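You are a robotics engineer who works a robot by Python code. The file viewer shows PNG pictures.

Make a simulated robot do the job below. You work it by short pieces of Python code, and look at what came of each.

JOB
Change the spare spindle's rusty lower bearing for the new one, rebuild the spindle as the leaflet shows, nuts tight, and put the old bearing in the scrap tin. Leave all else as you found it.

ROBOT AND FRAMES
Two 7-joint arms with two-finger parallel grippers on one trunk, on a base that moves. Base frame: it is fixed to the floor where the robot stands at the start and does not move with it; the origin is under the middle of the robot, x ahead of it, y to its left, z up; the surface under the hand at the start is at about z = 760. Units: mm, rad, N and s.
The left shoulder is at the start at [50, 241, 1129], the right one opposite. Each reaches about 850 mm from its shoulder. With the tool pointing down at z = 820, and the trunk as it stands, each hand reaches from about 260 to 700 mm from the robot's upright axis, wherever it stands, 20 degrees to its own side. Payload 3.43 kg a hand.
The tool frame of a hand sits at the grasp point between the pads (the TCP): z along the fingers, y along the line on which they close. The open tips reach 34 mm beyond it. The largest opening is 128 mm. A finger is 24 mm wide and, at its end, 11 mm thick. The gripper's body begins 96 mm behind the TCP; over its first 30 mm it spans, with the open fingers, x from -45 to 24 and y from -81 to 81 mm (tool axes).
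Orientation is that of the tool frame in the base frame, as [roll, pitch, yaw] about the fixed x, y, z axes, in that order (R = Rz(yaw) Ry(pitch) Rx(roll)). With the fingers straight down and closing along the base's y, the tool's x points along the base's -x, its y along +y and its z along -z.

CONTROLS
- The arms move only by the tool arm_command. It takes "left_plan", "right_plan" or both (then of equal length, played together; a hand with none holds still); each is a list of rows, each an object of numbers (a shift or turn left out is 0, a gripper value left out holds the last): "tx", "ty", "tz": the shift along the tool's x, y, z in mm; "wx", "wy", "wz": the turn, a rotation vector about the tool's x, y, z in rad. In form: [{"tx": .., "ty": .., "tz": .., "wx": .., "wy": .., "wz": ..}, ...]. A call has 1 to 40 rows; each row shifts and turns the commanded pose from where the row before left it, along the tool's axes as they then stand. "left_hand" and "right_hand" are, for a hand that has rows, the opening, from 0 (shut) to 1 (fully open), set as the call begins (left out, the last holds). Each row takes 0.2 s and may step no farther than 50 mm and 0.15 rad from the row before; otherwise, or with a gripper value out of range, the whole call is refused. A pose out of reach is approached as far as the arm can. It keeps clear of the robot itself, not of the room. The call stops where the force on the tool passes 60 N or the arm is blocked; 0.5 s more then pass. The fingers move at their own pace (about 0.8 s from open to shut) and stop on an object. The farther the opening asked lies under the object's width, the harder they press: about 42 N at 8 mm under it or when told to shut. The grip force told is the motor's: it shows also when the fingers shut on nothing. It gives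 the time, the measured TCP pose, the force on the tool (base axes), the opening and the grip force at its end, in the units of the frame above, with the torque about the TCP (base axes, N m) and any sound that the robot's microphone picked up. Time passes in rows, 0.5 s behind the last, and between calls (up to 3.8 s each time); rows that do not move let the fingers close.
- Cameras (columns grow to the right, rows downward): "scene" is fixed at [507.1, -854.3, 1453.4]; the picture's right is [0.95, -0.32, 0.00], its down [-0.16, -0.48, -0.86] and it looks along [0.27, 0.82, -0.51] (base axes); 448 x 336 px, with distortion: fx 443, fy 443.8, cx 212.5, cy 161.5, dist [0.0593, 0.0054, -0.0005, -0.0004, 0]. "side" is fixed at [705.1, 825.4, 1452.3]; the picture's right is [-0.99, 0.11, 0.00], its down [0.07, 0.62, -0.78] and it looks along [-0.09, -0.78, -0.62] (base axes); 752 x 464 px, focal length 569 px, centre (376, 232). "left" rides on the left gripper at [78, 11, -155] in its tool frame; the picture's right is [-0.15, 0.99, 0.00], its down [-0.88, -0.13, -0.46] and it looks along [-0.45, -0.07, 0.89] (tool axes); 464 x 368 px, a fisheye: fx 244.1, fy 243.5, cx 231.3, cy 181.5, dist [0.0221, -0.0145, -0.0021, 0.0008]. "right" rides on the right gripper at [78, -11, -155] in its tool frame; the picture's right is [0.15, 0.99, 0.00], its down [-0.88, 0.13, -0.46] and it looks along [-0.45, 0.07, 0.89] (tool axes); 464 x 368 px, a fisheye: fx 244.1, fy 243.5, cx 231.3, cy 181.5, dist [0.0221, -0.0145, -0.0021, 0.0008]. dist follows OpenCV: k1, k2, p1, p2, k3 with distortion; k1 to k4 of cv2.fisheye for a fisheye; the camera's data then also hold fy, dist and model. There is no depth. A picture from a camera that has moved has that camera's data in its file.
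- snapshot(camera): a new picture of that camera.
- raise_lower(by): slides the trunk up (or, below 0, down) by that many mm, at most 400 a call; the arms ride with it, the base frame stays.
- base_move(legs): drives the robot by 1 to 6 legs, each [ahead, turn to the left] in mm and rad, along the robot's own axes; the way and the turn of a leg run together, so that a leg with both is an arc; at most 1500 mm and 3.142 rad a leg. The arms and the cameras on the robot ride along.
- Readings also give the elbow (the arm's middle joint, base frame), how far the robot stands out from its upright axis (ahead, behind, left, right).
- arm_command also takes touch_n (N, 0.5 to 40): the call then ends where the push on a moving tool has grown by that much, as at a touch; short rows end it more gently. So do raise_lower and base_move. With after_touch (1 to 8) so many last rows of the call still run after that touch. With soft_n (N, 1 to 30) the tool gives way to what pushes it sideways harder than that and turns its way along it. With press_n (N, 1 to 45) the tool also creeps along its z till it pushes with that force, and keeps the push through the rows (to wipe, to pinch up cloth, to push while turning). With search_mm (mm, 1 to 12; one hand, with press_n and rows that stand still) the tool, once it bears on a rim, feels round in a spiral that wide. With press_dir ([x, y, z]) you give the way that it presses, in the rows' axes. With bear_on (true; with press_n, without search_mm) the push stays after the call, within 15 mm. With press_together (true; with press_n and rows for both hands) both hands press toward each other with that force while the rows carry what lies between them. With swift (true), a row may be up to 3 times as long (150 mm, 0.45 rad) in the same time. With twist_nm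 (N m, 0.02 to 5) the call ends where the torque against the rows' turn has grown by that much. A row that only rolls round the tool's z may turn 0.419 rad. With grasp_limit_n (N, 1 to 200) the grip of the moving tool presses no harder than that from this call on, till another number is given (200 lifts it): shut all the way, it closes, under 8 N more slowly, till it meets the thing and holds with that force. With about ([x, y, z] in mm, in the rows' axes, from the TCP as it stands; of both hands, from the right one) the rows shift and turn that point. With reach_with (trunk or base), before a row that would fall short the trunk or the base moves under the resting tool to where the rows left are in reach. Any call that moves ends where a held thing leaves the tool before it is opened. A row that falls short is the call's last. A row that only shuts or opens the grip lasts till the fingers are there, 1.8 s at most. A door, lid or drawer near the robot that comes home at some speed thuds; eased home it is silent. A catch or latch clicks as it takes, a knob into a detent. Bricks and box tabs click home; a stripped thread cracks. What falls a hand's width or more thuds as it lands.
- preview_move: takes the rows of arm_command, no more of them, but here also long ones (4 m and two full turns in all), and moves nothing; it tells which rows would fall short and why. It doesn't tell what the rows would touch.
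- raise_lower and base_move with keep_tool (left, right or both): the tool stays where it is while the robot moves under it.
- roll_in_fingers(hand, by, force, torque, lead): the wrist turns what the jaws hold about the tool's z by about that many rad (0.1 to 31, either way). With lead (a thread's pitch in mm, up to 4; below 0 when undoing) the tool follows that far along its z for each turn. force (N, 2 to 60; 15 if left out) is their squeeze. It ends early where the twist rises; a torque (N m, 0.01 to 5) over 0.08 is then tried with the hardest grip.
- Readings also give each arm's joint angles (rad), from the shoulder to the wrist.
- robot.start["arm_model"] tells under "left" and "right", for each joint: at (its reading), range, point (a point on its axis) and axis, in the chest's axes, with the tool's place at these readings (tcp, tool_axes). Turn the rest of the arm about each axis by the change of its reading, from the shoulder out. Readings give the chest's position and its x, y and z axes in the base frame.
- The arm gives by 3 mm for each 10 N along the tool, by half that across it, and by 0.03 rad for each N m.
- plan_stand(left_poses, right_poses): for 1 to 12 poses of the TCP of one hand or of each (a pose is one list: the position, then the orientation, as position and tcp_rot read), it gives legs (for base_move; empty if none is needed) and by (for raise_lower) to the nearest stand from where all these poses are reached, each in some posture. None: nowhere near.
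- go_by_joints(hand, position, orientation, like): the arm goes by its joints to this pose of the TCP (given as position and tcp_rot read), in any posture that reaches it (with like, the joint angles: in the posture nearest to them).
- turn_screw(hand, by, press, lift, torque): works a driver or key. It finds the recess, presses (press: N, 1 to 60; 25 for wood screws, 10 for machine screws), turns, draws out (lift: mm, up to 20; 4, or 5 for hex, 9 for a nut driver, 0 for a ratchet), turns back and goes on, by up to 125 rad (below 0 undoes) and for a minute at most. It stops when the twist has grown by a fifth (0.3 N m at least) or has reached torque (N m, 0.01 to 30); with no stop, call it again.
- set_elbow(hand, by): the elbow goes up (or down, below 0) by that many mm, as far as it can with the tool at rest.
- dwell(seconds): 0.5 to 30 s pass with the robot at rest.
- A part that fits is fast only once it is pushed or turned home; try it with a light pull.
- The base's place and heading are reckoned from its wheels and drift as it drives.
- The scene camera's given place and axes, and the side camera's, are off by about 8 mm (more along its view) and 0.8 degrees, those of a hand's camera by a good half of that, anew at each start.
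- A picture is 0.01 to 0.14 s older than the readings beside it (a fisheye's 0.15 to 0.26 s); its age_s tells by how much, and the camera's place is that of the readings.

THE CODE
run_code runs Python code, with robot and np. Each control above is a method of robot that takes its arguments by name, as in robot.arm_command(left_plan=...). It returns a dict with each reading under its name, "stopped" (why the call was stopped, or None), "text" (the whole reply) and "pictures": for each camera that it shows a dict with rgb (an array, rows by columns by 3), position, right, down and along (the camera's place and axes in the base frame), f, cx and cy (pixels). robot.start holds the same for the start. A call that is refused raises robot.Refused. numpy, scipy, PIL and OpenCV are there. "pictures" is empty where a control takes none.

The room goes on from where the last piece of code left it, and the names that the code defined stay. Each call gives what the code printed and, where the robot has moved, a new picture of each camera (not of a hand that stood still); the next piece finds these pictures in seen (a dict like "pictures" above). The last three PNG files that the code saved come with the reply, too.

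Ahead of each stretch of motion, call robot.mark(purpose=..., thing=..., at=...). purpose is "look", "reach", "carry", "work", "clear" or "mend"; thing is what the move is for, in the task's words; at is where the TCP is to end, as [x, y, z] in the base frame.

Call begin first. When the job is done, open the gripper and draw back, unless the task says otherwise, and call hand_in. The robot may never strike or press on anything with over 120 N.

Request:
begin()

```text
The code runs in /workdir/runs/start0.
time: 0.0
left_position: [475.6, 418.9, 1074.5]
left_tcp_rot: [3.142, 0.0, 3.141]
left_force: [1.4, 0.4, -0.9]
left_ft_torque: [0.0, 0.0, -0.01]
left_width: 128.1
left_finger_force: 0.1
left_joint angles: [-0.614, 2.258, 0.668, 1.379, 2.119, -1.609, 0.241]
left_elbow: [181.4, 476.5, 1286.6]
right_position: [437.8, -50.4, 1113.6]
right_tcp_rot: [3.139, 0.0, 3.142]
right_force: [0.0, 0.3, 0.0]
right_ft_torque: [0.01, 0.02, -0.01]
right_width: 128.1
right_finger_force: 0.1
right_joint angles: [1.976, 0.298, -1.41, 1.445, -1.206, 1.88, -1.904]
right_elbow: [326.7, -314.3, 1250.5]
trunk travel left (down, up): [-300.0, 101.0]
robot x, y, heading: [-0.6, -2.2, -0.003]
stands out: [522.0, 280.0, 543.0, 377.0]
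chest position: [0.1, 0.2, 1128.3]
chest axes: [[1.0, 0.0, 0.0], [0.0, 1.0, 0.0], [0.0, 0.0, 1.0]]
at 0 s; pictures: scene, right, left, side
```

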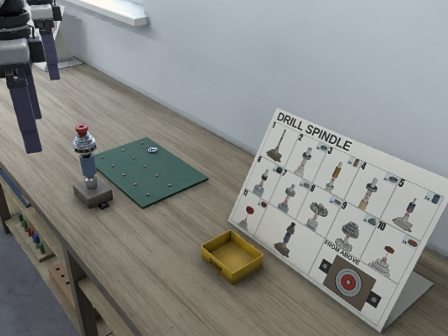

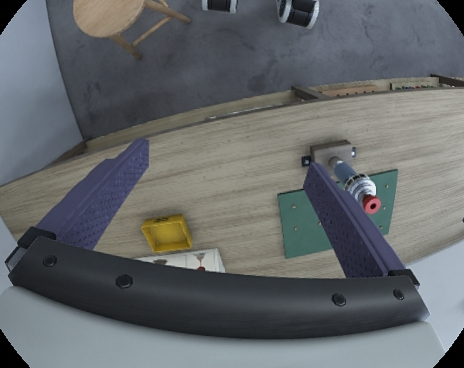

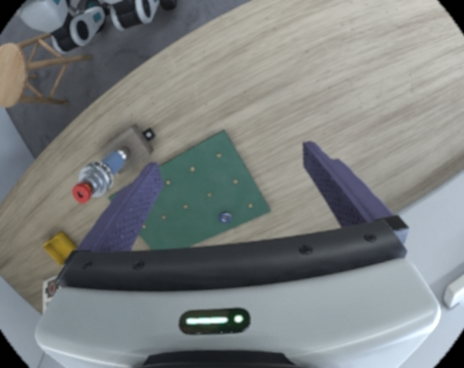

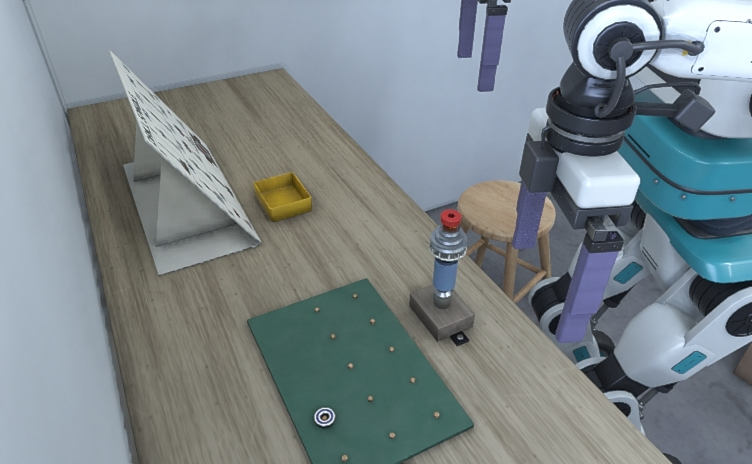

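```python
from PIL import Image
import cv2, os
print(os.getcwd())
print(robot.start.keys())
P=robot.start['pictures']
for k,v in P.items():
    print(k,{a:(b if a!='rgb' else b.shape) for a,b in v.items()})
def crop(p,box,s,name):
    im=Image.fromarray(p['rgb'] if isinstance(p,dict) else p).crop(box)
    im=im.resize((int(im.width*s),int(im.height*s)),Image.BICUBIC); im.save(name)
crop(P['scene'],(220,95,448,336),5,'a.png')
crop(P['side'],(390,190,500,360),7,'b.png')
crop(P['scene'],(50,110,220,220),7,'c.png')
print(robot.start['arm_model'])
```

```text
/workdir/runs/start0
dict_keys(['stopped', 'text', 'time', 'left_position', 'left_tcp_rot', 'left_force', 'left_ft_torque', 'left_width', 'left_finger_force', 'left_joint angles', 'left_elbow', 'right_position', 'right_tcp_rot', 'right_force', 'right_ft_torque', 'right_width', 'right_finger_force', 'right_joint angles', 'right_elbow', 'trunk travel left (down, up)', 'robot x, y, heading', 'stands out', 'chest position', 'chest axes', 'pictures', 'arm_model'])
scene {'position': array([ 507.1, -854.3, 1453.4]), 'right': array([ 0.9481, -0.3179,  0.    ]), 'down': array([-0.1611, -0.4806, -0.862 ]), 'along': array([ 0.274 ,  0.8173, -0.5069]), 'f': 443.0, 'cx': 212.5, 'cy': 161.5, 'fy': 443.8, 'dist': array([ 0.0593,  0.0054, -0.0005, -0.0004,  0.    ]), 'model': 'radial', 'age_s': 0.092, 'rgb': (336, 448, 3)}
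right {'position': array([ 359.1,  -62.6, 1267.8]), 'right': array([-0.1456,  0.9893,  0.0017]), 'down': array([0.8797, 0.1287, 0.4576]), 'along': array([ 0.4525,  0.0682, -0.8891]), 'f': 244.1, 'cx': 231.3, 'cy': 181.5, 'fy': 243.5, 'dist': array([ 0.0221, -0.0145, -0.0021,  0.0008]), 'model': 'fisheye', 'age_s': 0.218, 'rgb': (368, 464, 3)}
left {'position': array([ 399.1,  429.4, 1229.8]), 'right': array([ 1.464e-01,  9.892e-01, -2.000e-04]), 'down': array([ 0.8812, -0.1304,  0.4544]), 'along': array([ 0.4495, -0.0667, -0.8907]), 'f': 244.1, 'cx': 231.3, 'cy': 181.5, 'fy': 243.5, 'dist': array([ 0.0221, -0.0145, -0.0021,  0.0008]), 'model': 'fisheye', 'age_s': 0.249, 'rgb': (368, 464, 3)}
side {'position': array([ 705.1,  825.4, 1452.3]), 'right': array([-0.9935,  0.114 ,  0.    ]), 'down': array([ 0.0708,  0.6166, -0.7841]), 'along': array([-0.0894, -0.779 , -0.6206]), 'f': 569.3, 'cx': 376.0, 'cy': 232.0, 'age_s': 0.093, 'rgb': (464, 752, 3)}
{'left': {'at': [-0.61488, 2.25811, 0.66881, 1.37846, 2.11848, -1.60972, 0.24086], 'range': [[-1.15192, 2.96706], [-0.40143, 2.56563], [-2.56563, 2.56563], [0.03491, 2.51327], [-2.86234, 2.86234], [-2.00713, 2.00713], [-3.00197, 3.00197]], 'point': [[50.0, 176.7, 0.0], [50.0, 241.1, 0.0], [84.0, 313.0, 48.2], [181.8, 472.9, 159.5], [278.6, 466.7, 173.6], [476.6, 418.1, 181.6], [476.6, 418.1, 126.6]], 'axis': [[0.0, -1.0, 0.0], [0.8169, 0.0, -0.5768], [-0.366, -0.7729, -0.5183], [0.1567, 0.4978, -0.853], [-0.9704, 0.2384, -0.0391], [-0.2386, -0.9711, -0.0001], [-0.0002, -0.0001, 1.0]], 'slides': [False, False, False, False, False, False, False], 'tcp': [476.7, 418.1, -54.4], 'tool_axes': [[-1.0, 0.0, -0.0002], [0.0, 1.0, 0.0001], [0.0002, 0.0001, -1.0]]}, 'right': {'at': [1.97501, 0.29758, -1.40988, 1.44531, -1.20532, 1.88042, -1.90415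], 'range': [[-1.15192, 2.96706], [-0.40143, 2.56563], [-2.56563, 2.56563], [0.03491, 2.51327], [-2.86234, 2.86234], [-2.00713, 2.00713], [-3.00197, 3.00197]], 'point': [[50.0, -176.8, 0.0], [50.0, -241.2, 0.0], [131.7, -268.4, 35.0], [326.5, -313.2, 121.8], [373.4, -235.0, 158.0], [436.9, -51.5, 220.4], [437.0, -51.4, 165.4]], 'axis': [[0.0, -1.0, 0.0], [0.3933, 0.0, -0.9194], [0.879, -0.2933, 0.376], [-0.4314, -0.1531, 0.8891], [0.3115, 0.8996, 0.3061], [-0.9449, 0.3273, -0.0002], [0.0007, 0.0013, -1.0]], 'slides': [False, False, False, False, False, False, False], 'tcp': [437.1, -51.2, -15.6], 'tool_axes': [[-1.0, 0.0001, -0.0007], [0.0001, 1.0, 0.0013], [0.0007, 0.0013, -1.0]]}}
at 0 s; pictures: a.png, b.png, c.png
```

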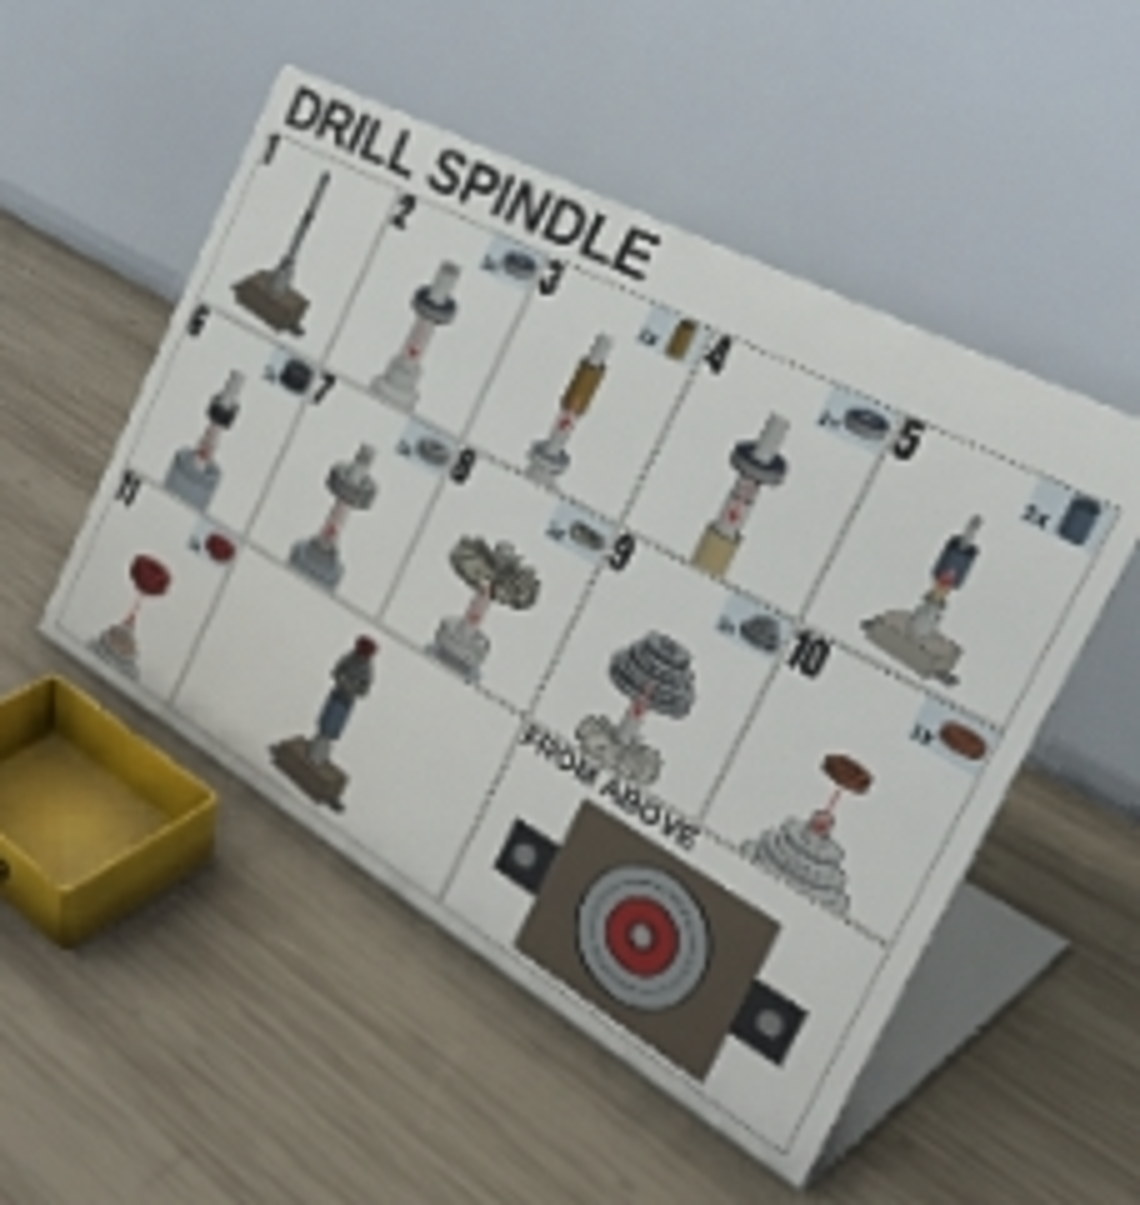

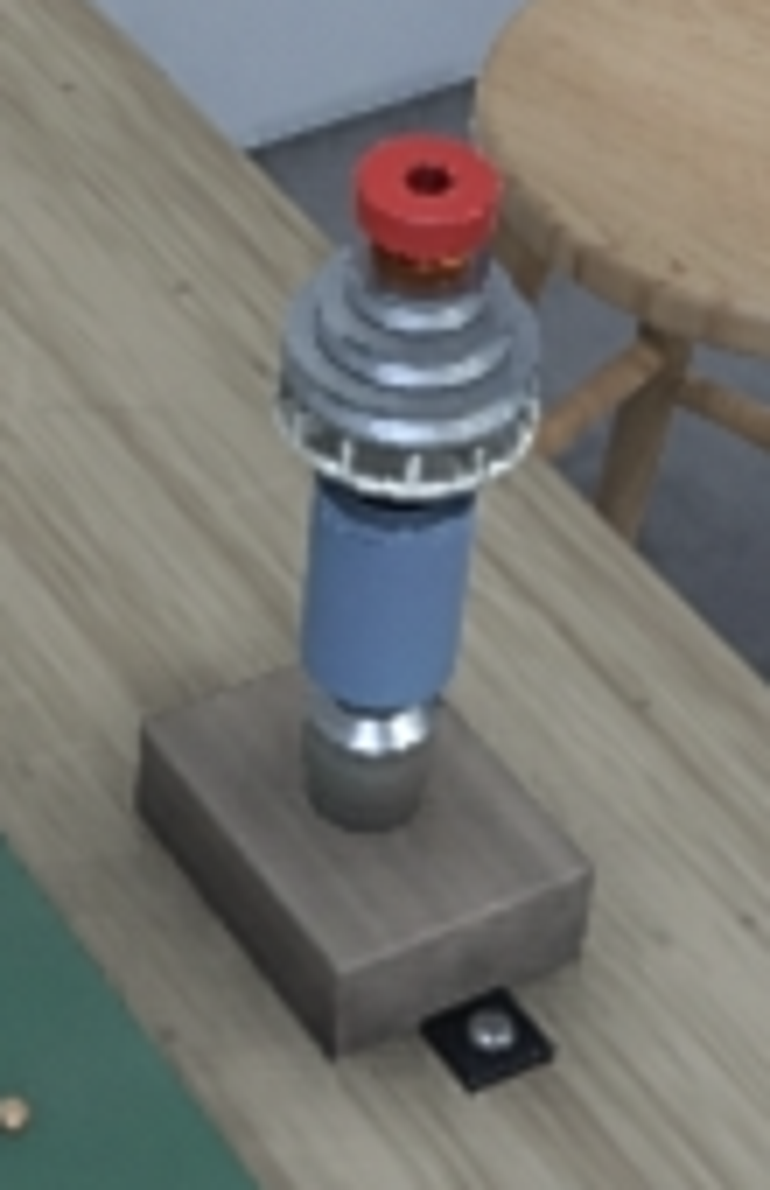

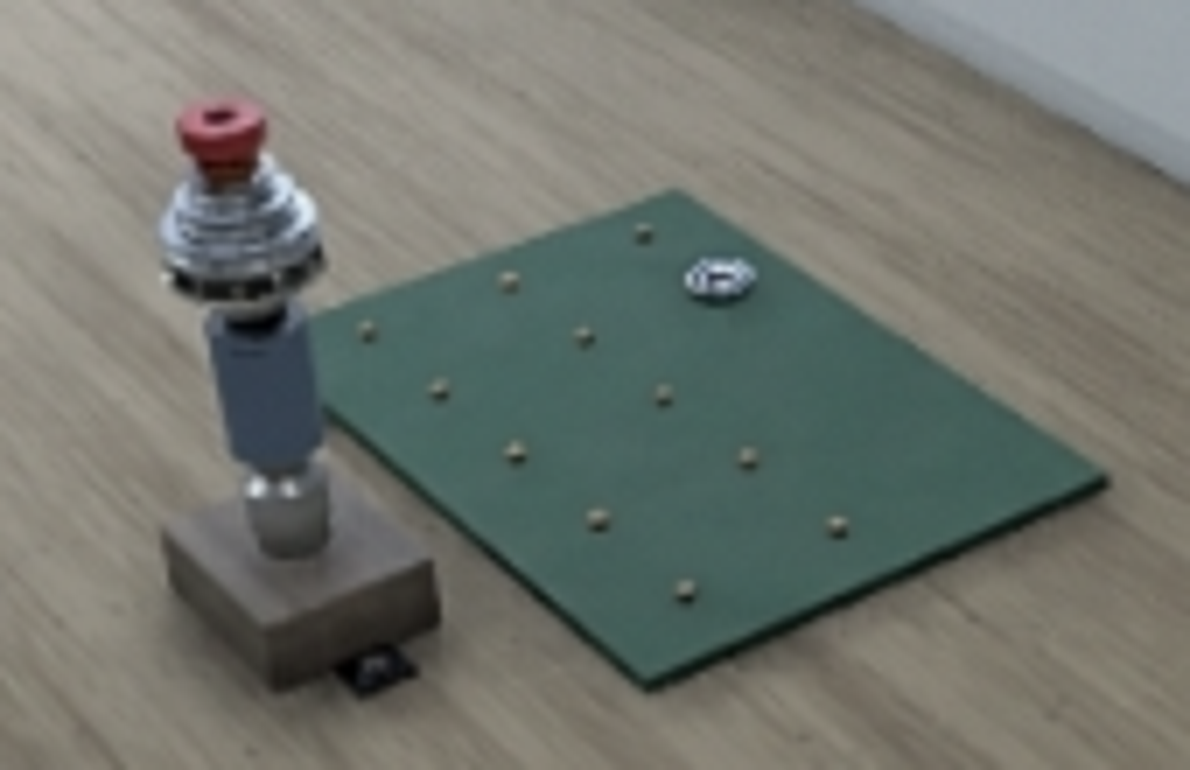

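```python
import time
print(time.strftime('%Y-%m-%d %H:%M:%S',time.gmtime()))
def avg(cam,n=8):
    ps=[robot.snapshot(camera=cam) for _ in range(n)]
    p=dict(ps[-1]['pictures'][cam])
    p['rgb']=np.mean([q['pictures'][cam]['rgb'].astype(float) for q in ps],0).round().astype(np.uint8)
    return p
r=robot.snapshot(camera='scene'); print(r['text'])
A={c:avg(c,12) for c in ['scene','side','left','right']}
src=np.float32([[220+288/5,95+65/5],[220+1290/5,95+478/5],[220+803/5,95+1185/5],[220+38/5,95+630/5]])-0.5
H=cv2.getPerspectiveTransform(src,np.float32([[0,0],[1500,0],[1500,1100],[0,1100]]))
w=cv2.warpPerspective(A['scene']['rgb'],H,(1500,1100),flags=cv2.INTER_LANCZOS4)
w=np.clip((w.astype(float)-20)*1.4,0,255).astype(np.uint8)
Image.fromarray(w).save('a.png')
crop(A['right'],(270,130,410,270),8,'b.png')
crop(A['left'],(50,110,280,260),6,'c.png')
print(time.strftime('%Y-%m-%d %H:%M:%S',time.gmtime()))
```

```text
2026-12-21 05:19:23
taken
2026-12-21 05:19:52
at 0 s; pictures: a.png, b.png, c.png
```

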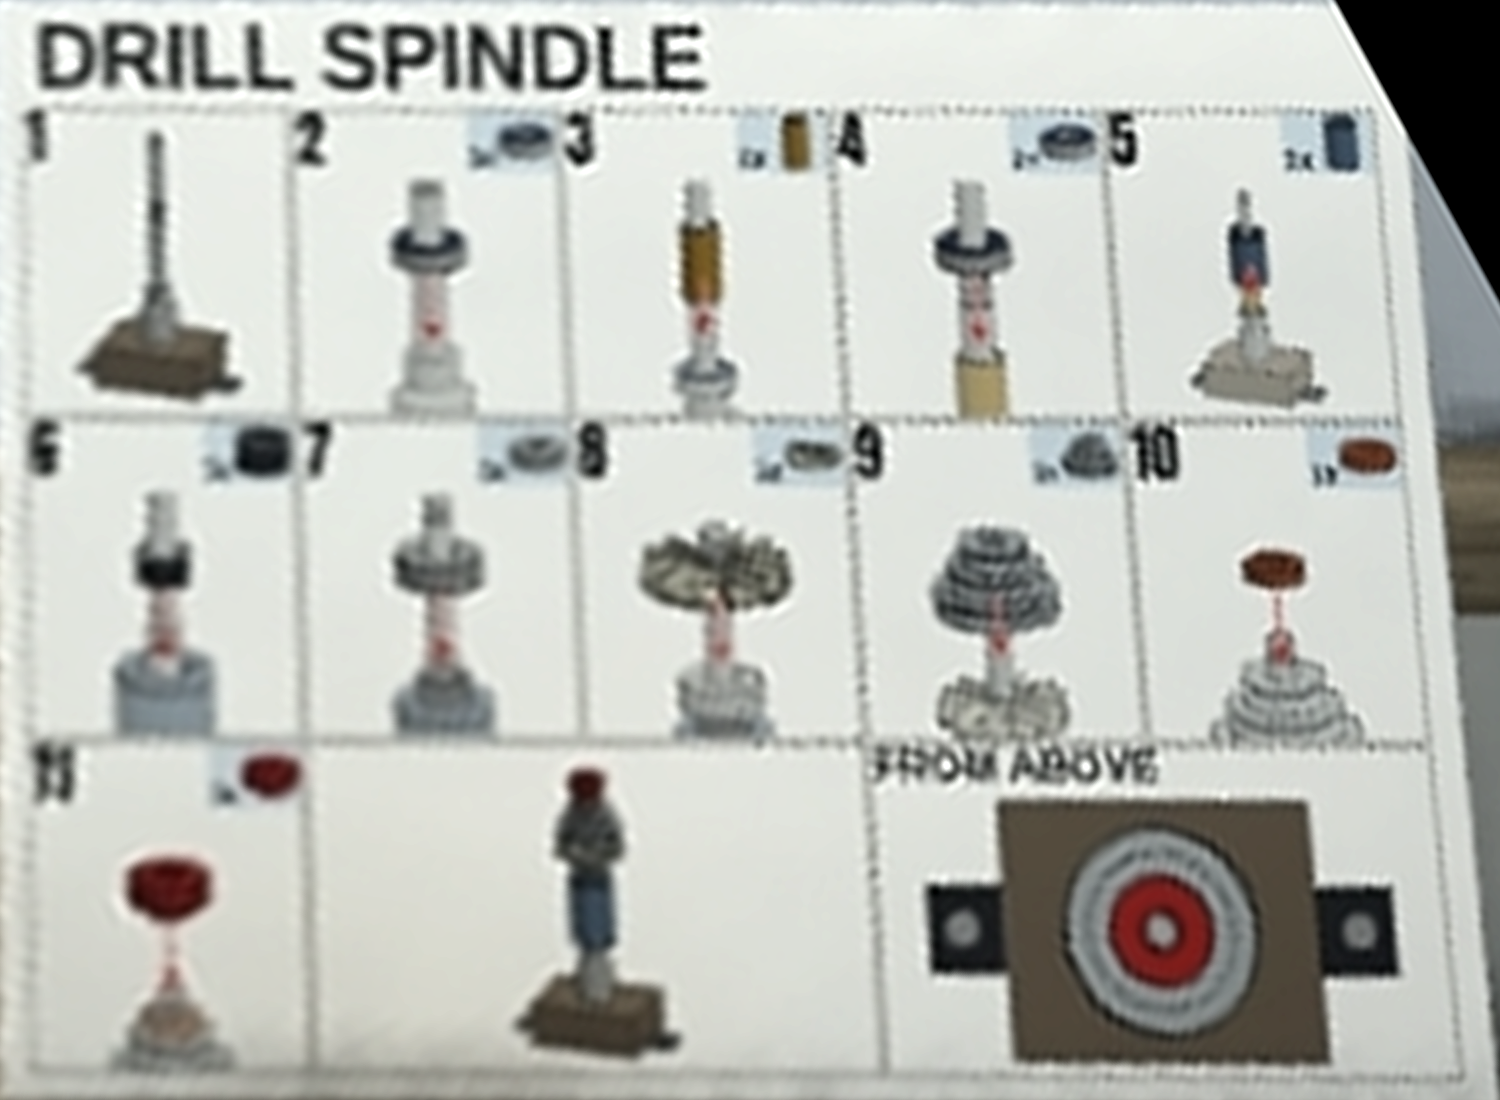

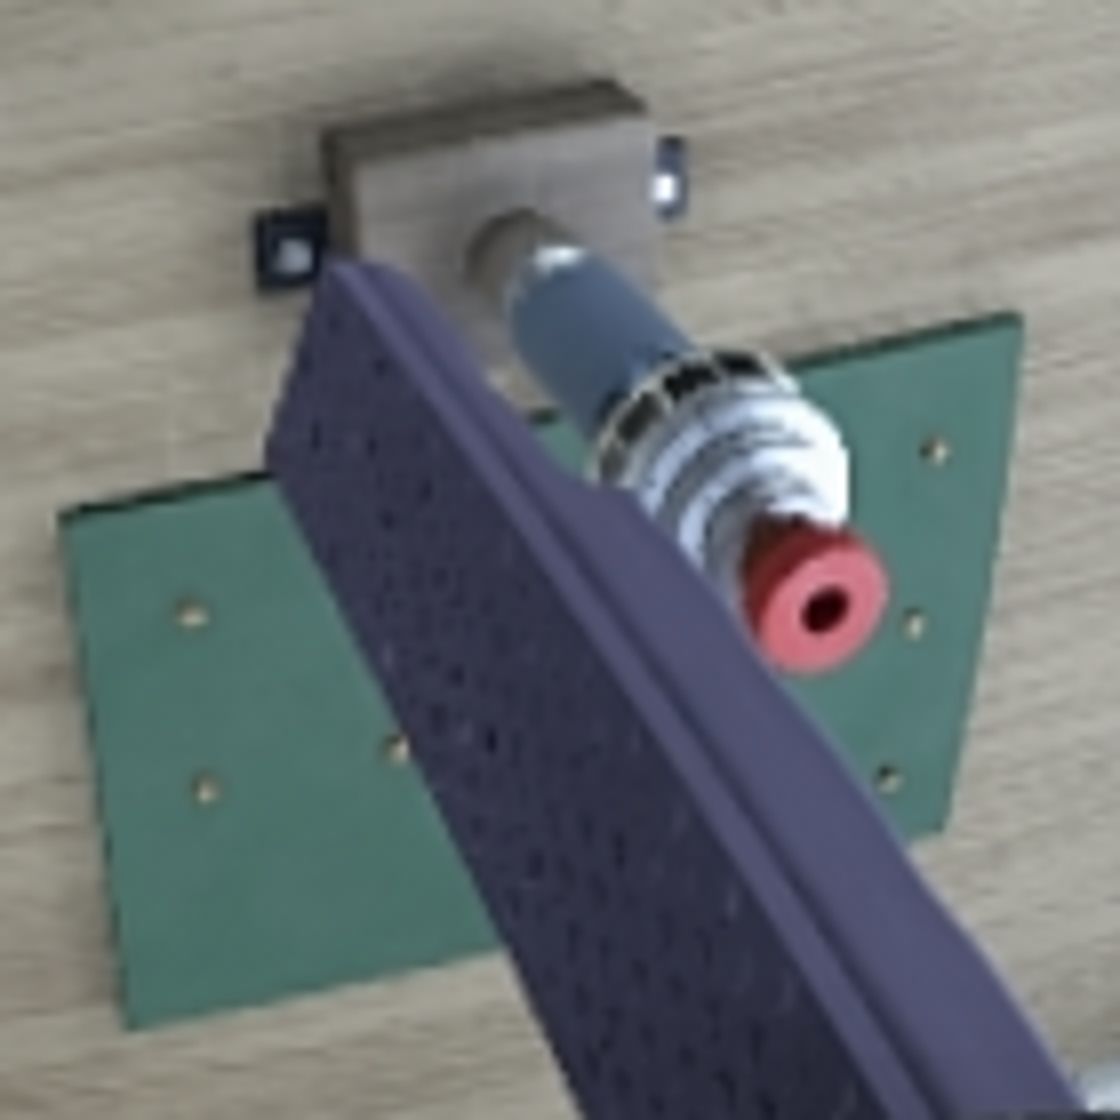

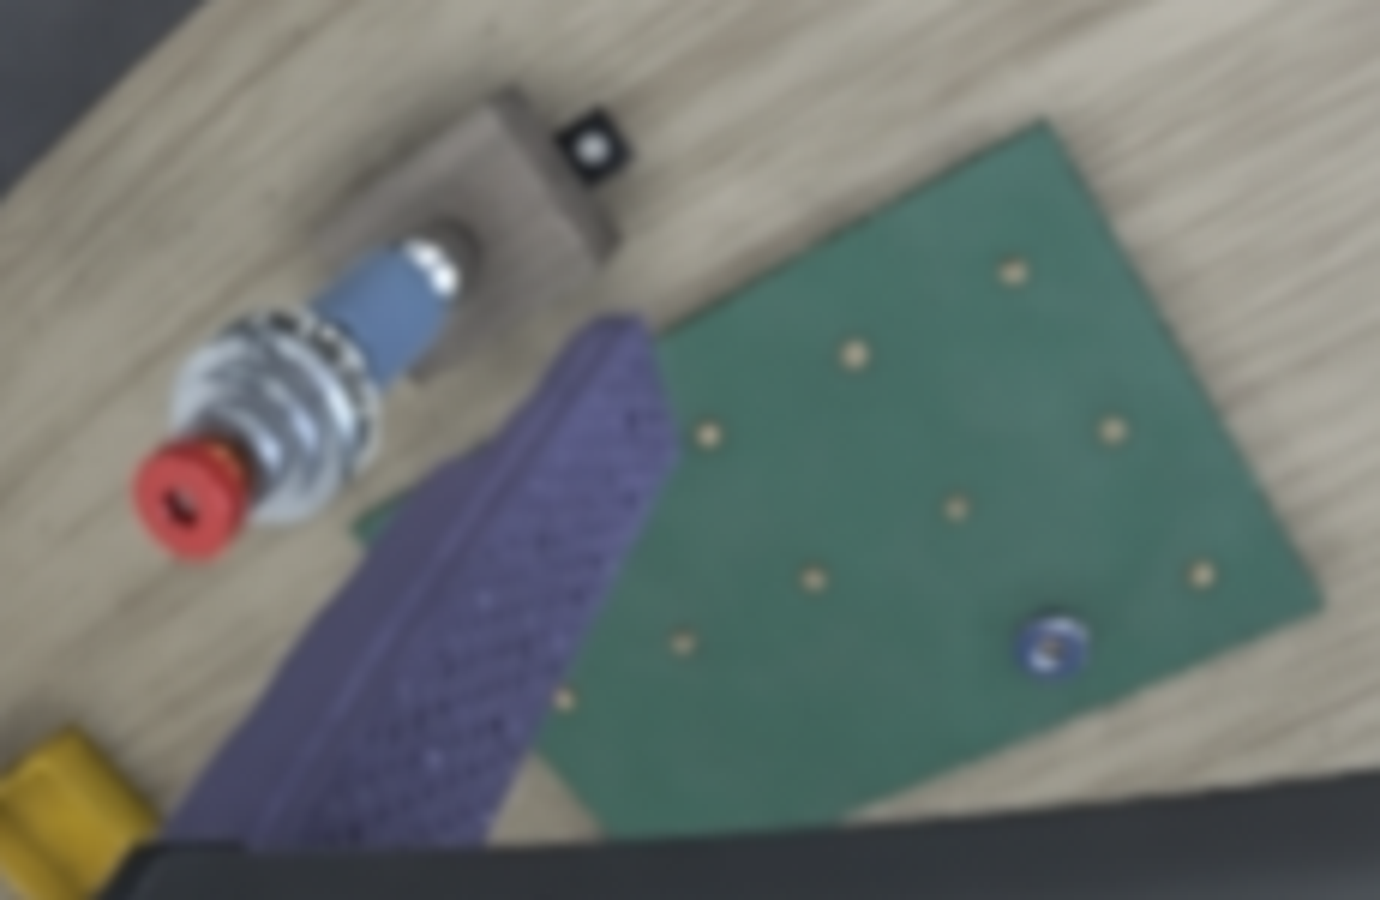

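```python
from scipy.spatial.transform import Rotation as Rot
from scipy.optimize import least_squares
def camR(p): return np.array([p['right'],p['down'],p['along']],float)
def proj(p,X):
    X=np.atleast_2d(np.array(X,float)); c=(X-p['position'])@camR(p).T
    fx=p['f']; fy=p.get('fy',fx)
    if p.get('model')=='fisheye':
        r=np.hypot(c[:,0],c[:,1]); th=np.arctan2(r,c[:,2]); k=p['dist']
        td=th*(1+k[0]*th**2+k[1]*th**4+k[2]*th**6+k[3]*th**8)
        s=td/np.maximum(r,1e-9); x=c[:,0]*s; y=c[:,1]*s
    else:
        x=c[:,0]/c[:,2]; y=c[:,1]/c[:,2]
        if 'dist' in p:
            k1,k2,p1,p2,k3=p['dist']; r2=x*x+y*y; d=1+k1*r2+k2*r2**2+k3*r2**3
            x,y=x*d+2*p1*x*y+p2*(r2+2*x*x), y*d+p1*(r2+2*y*y)+2*p2*x*y
    return np.stack([fx*x+p['cx'],fy*y+p['cy']],1)
def ray(p,uv):
    uv=np.atleast_2d(np.array(uv,float)); fx=p['f']; fy=p.get('fy',fx)
    x=(uv[:,0]-p['cx'])/fx; y=(uv[:,1]-p['cy'])/fy
    if p.get('model')=='fisheye':
        td=np.hypot(x,y); th=td.copy(); k=p['dist']
        for _ in range(20): th=td/(1+k[0]*th**2+k[1]*th**4+k[2]*th**6+k[3]*th**8)
        s=np.sin(th)/np.maximum(td,1e-9); d=np.stack([x*s,y*s,np.cos(th)],1)
    else:
        if 'dist' in p:
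            q=cv2.undistortPoints(uv.reshape(-1,1,2),np.array([[fx,0,p['cx']],[0,fy,p['cy']],[0,0,1]]),np.array(p['dist'])).reshape(-1,2); x,y=q.T
        d=np.stack([x,y,np.ones_like(x)],1)
    d=d@camR(p); return d/np.linalg.norm(d,axis=1,keepdims=True)
def onz(p,uv,z):
    d=ray(p,uv); t=(z-p['position'][2])/d[:,2]; return p['position']+d*t[:,None]
def tri(obs):
    M=np.zeros((3,3)); b=np.zeros(3)
    for p,uv in obs:
        d=ray(p,uv)[0]; Q=np.eye(3)-np.outer(d,d); M+=Q; b+=Q@p['position']
    X=np.linalg.solve(M,b); return X,[np.round(proj(p,X)[0]-uv,1) for p,uv in obs]
def blob(p,uv,r=4,ch=None):
    im=p['rgb'].astype(float); s=im[...,0]-0.6*im[...,1] if ch is None else ch(im)
    u,v=uv
    for _ in range(4):
        ui,vi=int(round(u)),int(round(v)); w=s[vi-r:vi+r+1,ui-r:ui+r+1]
        bg=np.median(np.r_[w[0],w[-1],w[:,0],w[:,-1]]); w=np.clip(w-bg-0.25*(w.max()-bg),0,None)
        yy,xx=np.mgrid[vi-r:vi+r+1,ui-r:ui+r+1]; u=(w*xx).sum()/w.sum(); v=(w*yy).sum()/w.sum()
    return np.array([u,v])
def uc(box,s,pts): return np.array(pts,float)/s+np.array(box[:2])-0.5
# peg ids: a0..a4 near row from right(-y) to left; b0..b4; c4
side={'a0':(355,296),'a1':(373,321),'a2':(392,349),'a3':(413,380),'a4':(437,414),'b0':(317,310),'b1':(333,336),'b2':(351,365),'b3':(370,398),'b4':(392,435),'c4':(345,458)}
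sc=dict(zip(['a0','a1','a2','a3','a4','b0','b1','b2','b3','b4','c4'],uc((50,110),7,[(685,590),(598,518),(515,452),(440,390),(367,331),(836,526),(748,458),(663,394),(584,336),(510,281),(644,233)])))
lf=dict(zip(['a2','a3','a4','b1','b2','b3','b4','c4'],uc((50,110),6,[(709,434),(854,354),(1014,272),(683,643),(814,579),(957,508),(1113,430),(1203,574)])))
rt=dict(zip(['a0','b0','a4','b4','c4'],uc((270,130),8,[(191,613),(205,789),(933,452),(914,624),(888,778)])))
OB={}
for c,d in [('side',side),('scene',sc),('left',lf),('right',rt)]:
    for k,uv in d.items(): OB.setdefault(k,{})[c]=blob(A[c],uv,3 if c in('scene','right') else 4)
OB['top']={'side':uc((390,190),7,(428,180)),'scene':uc((50,110),7,(221,116)),'left':uc((50,110),6,(181,505)),'right':uc((270,130),8,(825,609))}
OB['s1']={'side':uc((390,190),7,(491,1029)),'left':uc((50,110),6,(592,148)),'right':uc((270,130),8,(665,187))}
OB['s0']={'scene':uc((50,110),7,(374,664)),'right':uc((270,130),8,(292,255))}
OB['nb']={'side':np.array([324.3,416.3]),'scene':uc((50,110),7,(720,277)),'left':uc((50,110),6,(1052,648))}
for k,o in OB.items():
    X,e=tri([(A[c],uv) for c,uv in o.items()]); print(k,X.round(1),e)
```

```text
a0 [658.6 138.6 771.8] [array([ 2.4, -0. ]), array([ 1.5, -0.1]), array([0.1, 0. ])]
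a1 [635.4 199.5 772.1] [array([ 2.5, -0. ]), array([ 1.4, -0.2])]
a2 [612.  259.5 771.7] [array([ 2.9, -0.3]), array([1.4, 0. ]), array([0.2, 0.3])]
a3 [589.1 319.7 772. ] [array([ 3.2, -0.6]), array([1.4, 0.1]), array([0.4, 0.2])]
a4 [562.7 382.7 781.1] [array([ 6.6, -3.3]), array([3.3, 1.1]), array([ 1.5, -0.7]), array([0.6, 0.7])]
b0 [724.3 163.4 772.4] [array([ 1.9, -0.1]), array([ 1.3, -0.1]), array([ 0.3, -0. ])]
b1 [700.4 223.9 772.2] [array([ 2.6, -0.1]), array([1. , 0.1]), array([0.4, 0.6])]
b2 [677.4 284.  772.5] [array([ 2.7, -0.4]), array([1.1, 0.1]), array([0.5, 0.5])]
b3 [654.2 344.2 773.2] [array([ 3.1, -0.8]), array([1.2, 0.2]), array([0.7, 0.4])]
b4 [630.2 405.5 774.8] [array([ 4.3, -1.2]), array([1.3, 0. ]), array([1.2, 0.2]), array([-0.6,  0.1])]
c4 [692.2 431.  785.6] [array([ 6.4, -5.7]), array([3.5, 3. ]), array([2., 2.]), array([ 3.2, -0.5])]
top [520.1 194.2 969.3] [array([4.2, 0.1]), array([ 2.1, -0.4]), array([-0.1,  1.2]), array([-0.8, -0.9])]
s1 [501.2 245.5 768.2] [array([3.2, 0.1]), array([0.5, 0. ]), array([-1.3,  1.6])]
s0 [537.3 137.1 765.6] [array([ 0.4, -0.3]), array([-0.1, -0.5])]
nb [719.5 368.7 776. ] [array([ 2.9, -0.7]), array([0.8, 0.4]), array([0.7, 0.8])]
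at 0 s; pictures: none, as the robot has not moved
```

```python
from PIL import ImageDraw
def show(p,box,s,name,pts=None,curves=None,gain=1.0):
    a=p['rgb'] if isinstance(p,dict) else p
    a=np.clip(a.astype(float)*gain,0,255).astype(np.uint8)
    im=Image.fromarray(a).crop(box); im=im.resize((int(im.width*s),int(im.height*s)),Image.BICUBIC)
    d=ImageDraw.Draw(im)
    for uv in (pts if pts is not None else []):
        x,y=(np.array(uv)+0.5-box[:2])*s; d.line([x-5,y,x+5,y],fill=(255,0,255)); d.line([x,y-5,x,y+5],fill=(255,0,255))
    for c in (curves or []):
        q=(np.array(c)+0.5-box[:2])*s; d.line([tuple(x) for x in q],fill=(0,255,0))
    if name: im.save(name)
    return im
print({k:{c:np.round(v,1) for c,v in o.items()} for k,o in OB.items() if k in('a4','b4','c4')}, rt)
show(A['side'],(240,270,490,464),5,'a.png',[o['side'] for o in OB.values() if 'side' in o])
show(A['right'],(270,130,410,270),8,'b.png',[o['right'] for o in OB.values() if 'right' in o])
show(A['scene'],(50,110,220,220),7,'c.png',[o['scene'] for o in OB.values() if 'scene' in o])
```

```text
{'a4': {'side': array([436.3, 414.1]), 'scene': array([ 98.4, 152.5]), 'left': array([218.5, 154.9]), 'right': array([386.9, 186. ])}, 'b4': {'side': array([391.8, 434.7]), 'scene': array([121.6, 148.7]), 'left': array([235. , 181.3]), 'right': array([383.6, 207.5])}, 'c4': {'side': array([344.3, 457.3]), 'scene': array([137.1, 136.3]), 'left': array([249.8, 205.3]), 'right': array([379.1, 228.7])}} {'a0': array([293.375, 206.125]), 'b0': array([295.125, 228.125]), 'a4': array([386.125, 186.   ]), 'b4': array([383.75, 207.5 ]), 'c4': array([380.5 , 226.75])}
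at 0 s; pictures: a.png, b.png, c.png
```

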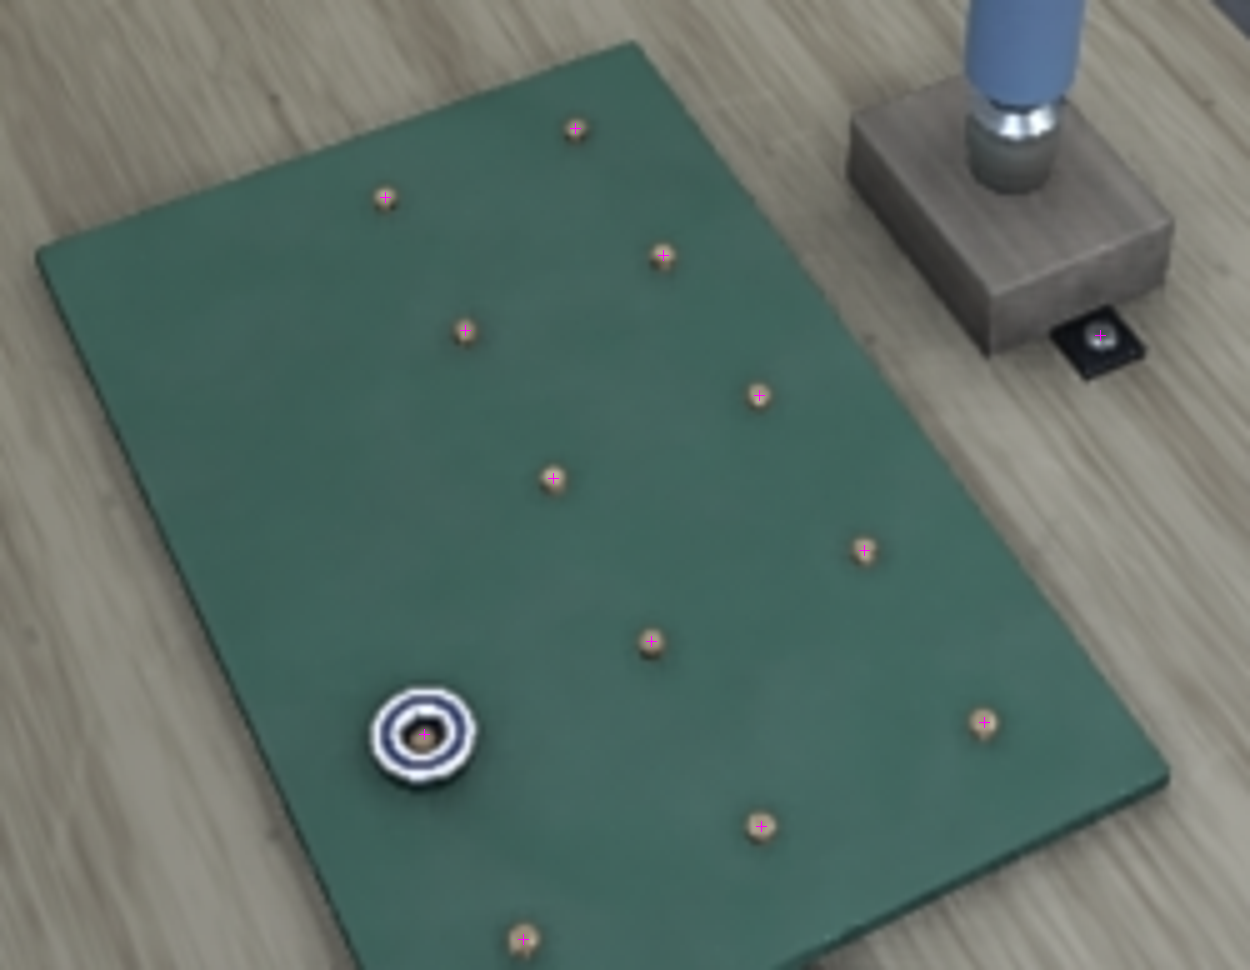

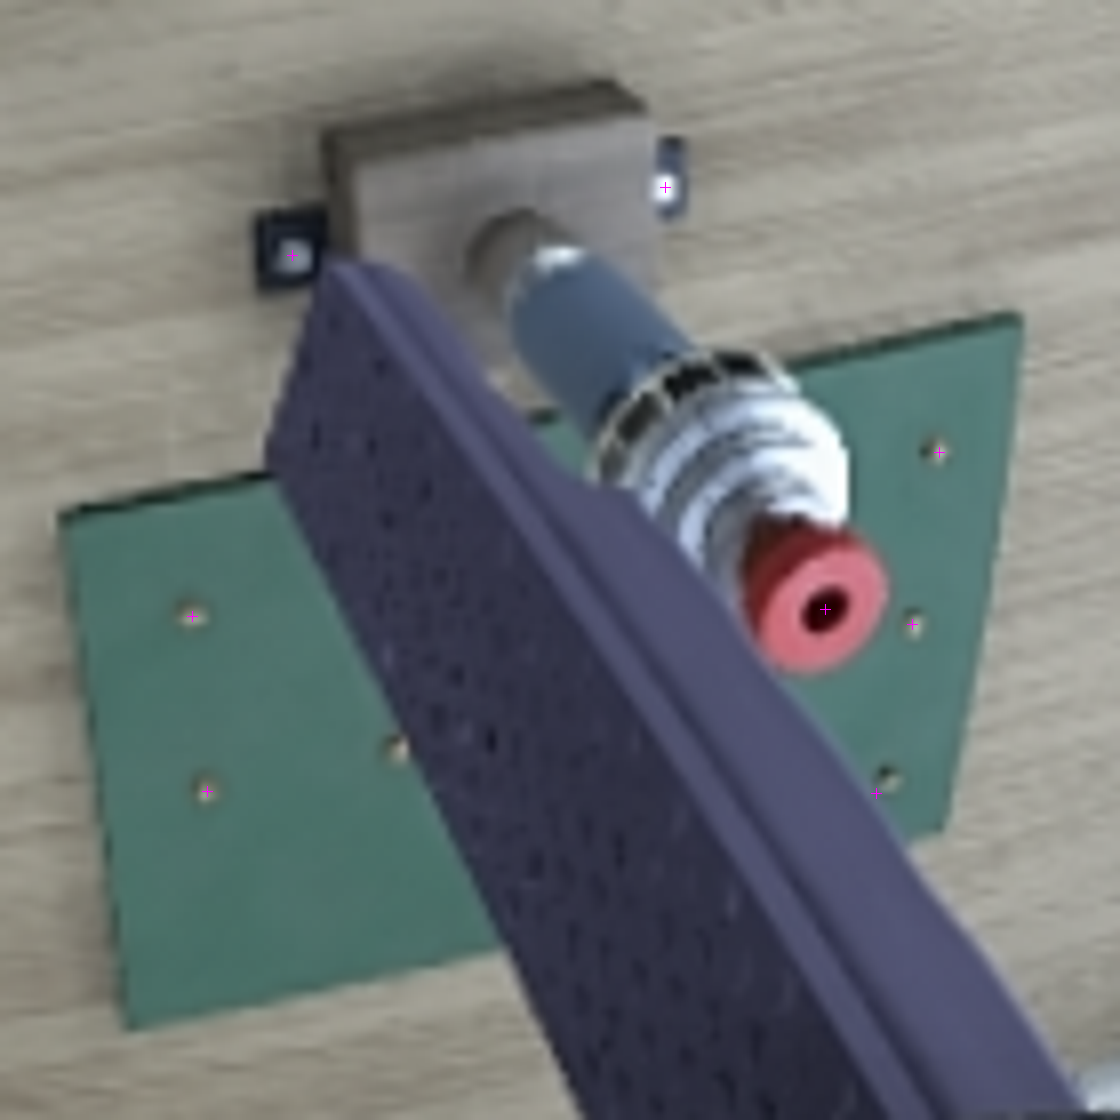

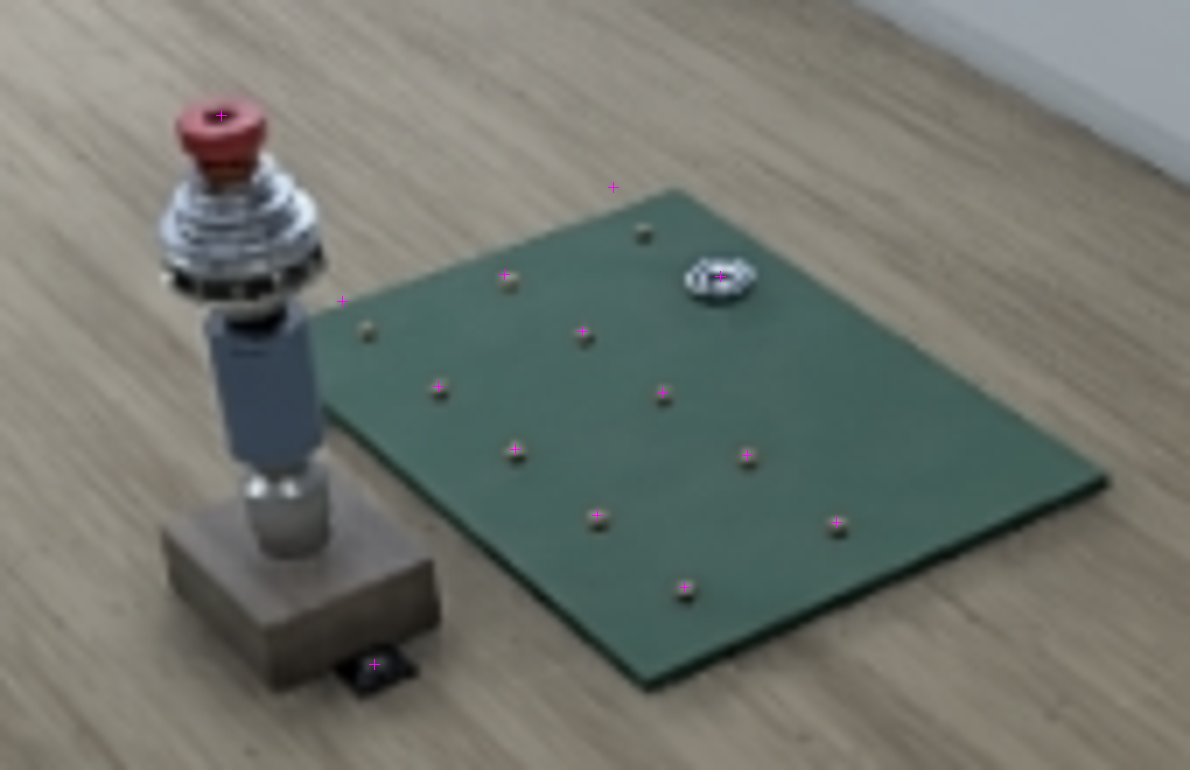

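```python
for k in ['a4','b4','c4']: OB[k]['scene']=sc[k]+np.array([0,-0.2])
OB['c4']['right']=rt['c4']+np.array([0.3,0.3]); OB['a4']['right']=rt['a4']+np.array([0.3,0])
# mat corners (top face)
OB['m00']={'side':uc((240,270),5,(635,40)),'scene':uc((50,110),7,(648,682)),'right':uc((270,130),8,(58,522)),'left':uc((50,110),6,(352,530))}
OB['m10']={'side':uc((240,270),5,(35,252)),'scene':uc((50,110),7,(1110,476)),'right':uc((270,130),8,(127,1030))}
OB['m01']={'side':uc((240,270),5,(1171,771)),'right':uc((270,130),8,(1025,322)),'left':uc((50,110),6,(1044,119))}
OB['m11']={'scene':uc((50,110),7,(675,187)),'right':uc((270,130),8,(945,831)),'left':uc((50,110),6,(1326,603))}
CORR={c:np.zeros(6) for c in A}
def corr(p,cam,x=None):
    x=CORR[cam] if x is None else x
    R=camR(p); U,_,Vt=np.linalg.svd(R); R=U@Vt
    q=dict(p); q['position']=np.array(p['position'])+x[:3]@R
    R2=Rot.from_rotvec(x[3:]).as_matrix().T@R
    q['right'],q['down'],q['along']=R2
    return q
VIEWS={c:(c,A[c]) for c in A}
def gridpt(g,k):
    i='abc'.index(k[0]); j=int(k[1]); c,s=np.cos(g[3]),np.sin(g[3])
    return np.array([g[0]+i*g[4]*c-j*g[5]*s,g[1]+i*g[4]*s+j*g[5]*c,g[2]])
def ispeg(k): return len(k)==2 and k[0] in 'abc'
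WT={}
def bundle(extra=None,verbose=True):
    global G,PT
    cams=list(CORR); free=[k for k in OB if not ispeg(k)]
    x0=np.r_[np.concatenate([CORR[c] for c in cams]),[658,138,772,0.36,70,65],np.concatenate([tri([(VIEWS[v][1],uv) for v,uv in OB[k].items()])[0] if len(OB[k])>1 else INIT[k] for k in free])]
    def unpack(x):
        C={c:x[6*i:6*i+6] for i,c in enumerate(cams)}; g=x[24:30]; pt={k:x[30+3*i:33+3*i] for i,k in enumerate(free)}
        for k in OB:
            if ispeg(k): pt[k]=gridpt(g,k)
        return C,g,pt
    def res(x):
        C,g,pt=unpack(x); r=[]
        V={v:corr(p,c,C[c]) for v,(c,p) in VIEWS.items()}
        for k,o in OB.items():
            for v,uv in o.items(): r+=list((proj(V[v],pt[k])[0]-uv)/WT.get((k,v),0.3))
        for c in cams:
            s=(5,0.008) if c in('scene','side') else (2.7,0.005)
            r+=list(C[c][:3]/s[0])+list(C[c][3:]/s[1])
        r+=[(pt[k][2]-pt['m00'][2])/0.3 for k in('m10','m01','m11')]+[(pt['s0'][2]-pt['s1'][2])/0.3]
        r+=list(((pt['s0']+pt['s1'])/2-pt['top'])[:2]/0.7)
        if extra: r+=list(extra(pt,g,C))
        return np.array(r)
    s=least_squares(res,x0,loss='soft_l1',x_scale='jac'); C,G,PT=unpack(s.x); CORR.update(C)
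    cov=np.linalg.inv(s.jac.T@s.jac); sd=np.sqrt(np.diag(cov))
    if verbose:
        print('cost',s.cost,len(s.fun)); print('grid',G.round(3),sd[24:30].round(3))
        for c in cams: print(c,CORR[c][:3].round(1),np.degrees(CORR[c][3:]).round(2))
        for i,k in enumerate(free): print(k,PT[k].round(1),sd[30+3*i:33+3*i].round(1))
        V={v:corr(p,c) for v,(c,p) in VIEWS.items()}
        print('big',[(k,v,(proj(V[v],PT[k])[0]-uv).round(1)) for k,o in OB.items() for v,uv in o.items() if np.abs(proj(V[v],PT[k])[0]-uv).max()>0.7])
bundle()
C={c:corr(A[c],c) for c in A}
```

```text
cost 21.72386803572023 150
grid [6.57151e+02 1.33814e+02 7.69768e+02 3.59000e-01 7.01360e+01 6.51420e+01] [3.450e+00 2.292e+00 5.415e+00 3.000e-03 4.040e-01 3.250e-01]
scene [3.1 1.6 4.1] [-0.18  0.01  0.35]
side [ 1.7 -4.4 -3.2] [-0.12  0.2   0.07]
left [ 0.4  1.8 -8. ] [ 0.25 -0.1   0.06]
right [-0.6 -3.8 11.9] [-0.25 -0.07 -0.04]
top [519.2 187.1 967.7] [3.2 2.1 4.8]
s1 [499.2 240.5 764.9] [3.3 2.3 5.5]
s0 [539.  132.6 764.8] [3.3 2.3 5.5]
nb [719.7 365.8 773.2] [3.5 2.6 5.5]
m00 [632.8  86.6 764.7] [3.4 2.4 5.4]
m10 [838.  164.5 764.6] [3.8 2.5 5.4]
m01 [516.4 395.9 764.8] [3.3 2.5 5.4]
m11 [720.9 473.8 764.7] [3.7 3.  5.5]
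big []
at 0 s; pictures: none, as the robot has not moved
```

```python
AX=np.array([519.2,186.9])
def circ(c,z,r,n=48):
    t=np.linspace(0,2*np.pi,n); return np.stack([c[0]+r*np.cos(t),c[1]+r*np.sin(t),np.full(n,z)],1)
def zfront(p,uv,r,ax=None):
    # height at which the ray through uv meets cylinder radius r
    ax=AX if ax is None else ax
    d=ray(p,uv)[0]; o=p['position']; a=d[:2]@d[:2]; b=(o[:2]-ax)@d[:2]; c=(o[:2]-ax)@(o[:2]-ax)-r*r
    t=(-b-np.sqrt(max(b*b-a*c,0)))/a; return (o+t*d)[2]
def rad(p,uv,ax=None):
    ax=AX if ax is None else ax
    d=ray(p,uv)[0]; o=p['position']; t=-((o[:2]-ax)@d[:2])/(d[:2]@d[:2]); X=o+t*d
    n=np.array([-d[1],d[0]])/np.hypot(*d[:2]); return round(float((X[:2]-ax)@n),1),round(X[2],1)
bx=(420,200,480,320)
show(A['side'],bx,12,'a.png')
show(A['scene'],(65,118,110,200),16,'b.png',gain=1.2)
for nm,uv in dict(a=(255,181),b=(295,172),c=(311,196),d=(270,207)).items(): print(nm,onz(C['side'],uv,790).round())
for nm,uv in dict(a=(201,246),b=(230,230),c=(263,254),d=(233,273)).items(): print(nm,onz(C['scene'],uv,790).round())
print('leaflet',tri([(C['side'],(261,243)),(C['scene'],(227,221))]),tri([(C['side'],(162,144)),(C['scene'],(380,332))]),tri([(C['side'],(110,51)),(C['scene'],(277,108))]))
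print(onz(C['scene'],[(380,332),(227,221)],762))
print('edge',onz(C['side'],[(283,68),(440,230),(560,355),(660,455)],760).round())
show(A['side'],(240,160,330,235),10,'c.png')
```

```text
a [[ 839. -211.  790.]]
b [[ 754. -237.  790.]]
c [[ 722. -142.  790.]]
d [[ 804. -113.  790.]]
a [[ 724. -134.  790.]]
b [[ 804. -104.  790.]]
c [[ 843. -202.  790.]]
d [[ 761. -233.  790.]]
leaflet (array([822.23793625, -36.28797201, 761.36719659]), [array([0.2, 0.1]), array([ 0.2, -0.1])]) (array([1030.79518901, -413.19314755,  755.42287567]), [array([18. ,  8.2]), array([ 19.6, -12.7])]) (array([ 964.3551409 ,  -58.217565  , 1097.44771649]), [array([32.7, 23.6]), array([ 17.9, -19.1])])
[[ 973.43074091 -429.72306856  762.        ]
 [ 821.43687049  -37.15420324  762.        ]]
edge [[ 789. -888.  760.]
 [ 473.  -38.  760.]
 [ 352.  291.  760.]
 [ 283.  467.  760.]]
at 0 s; pictures: a.png, b.png, c.png
```

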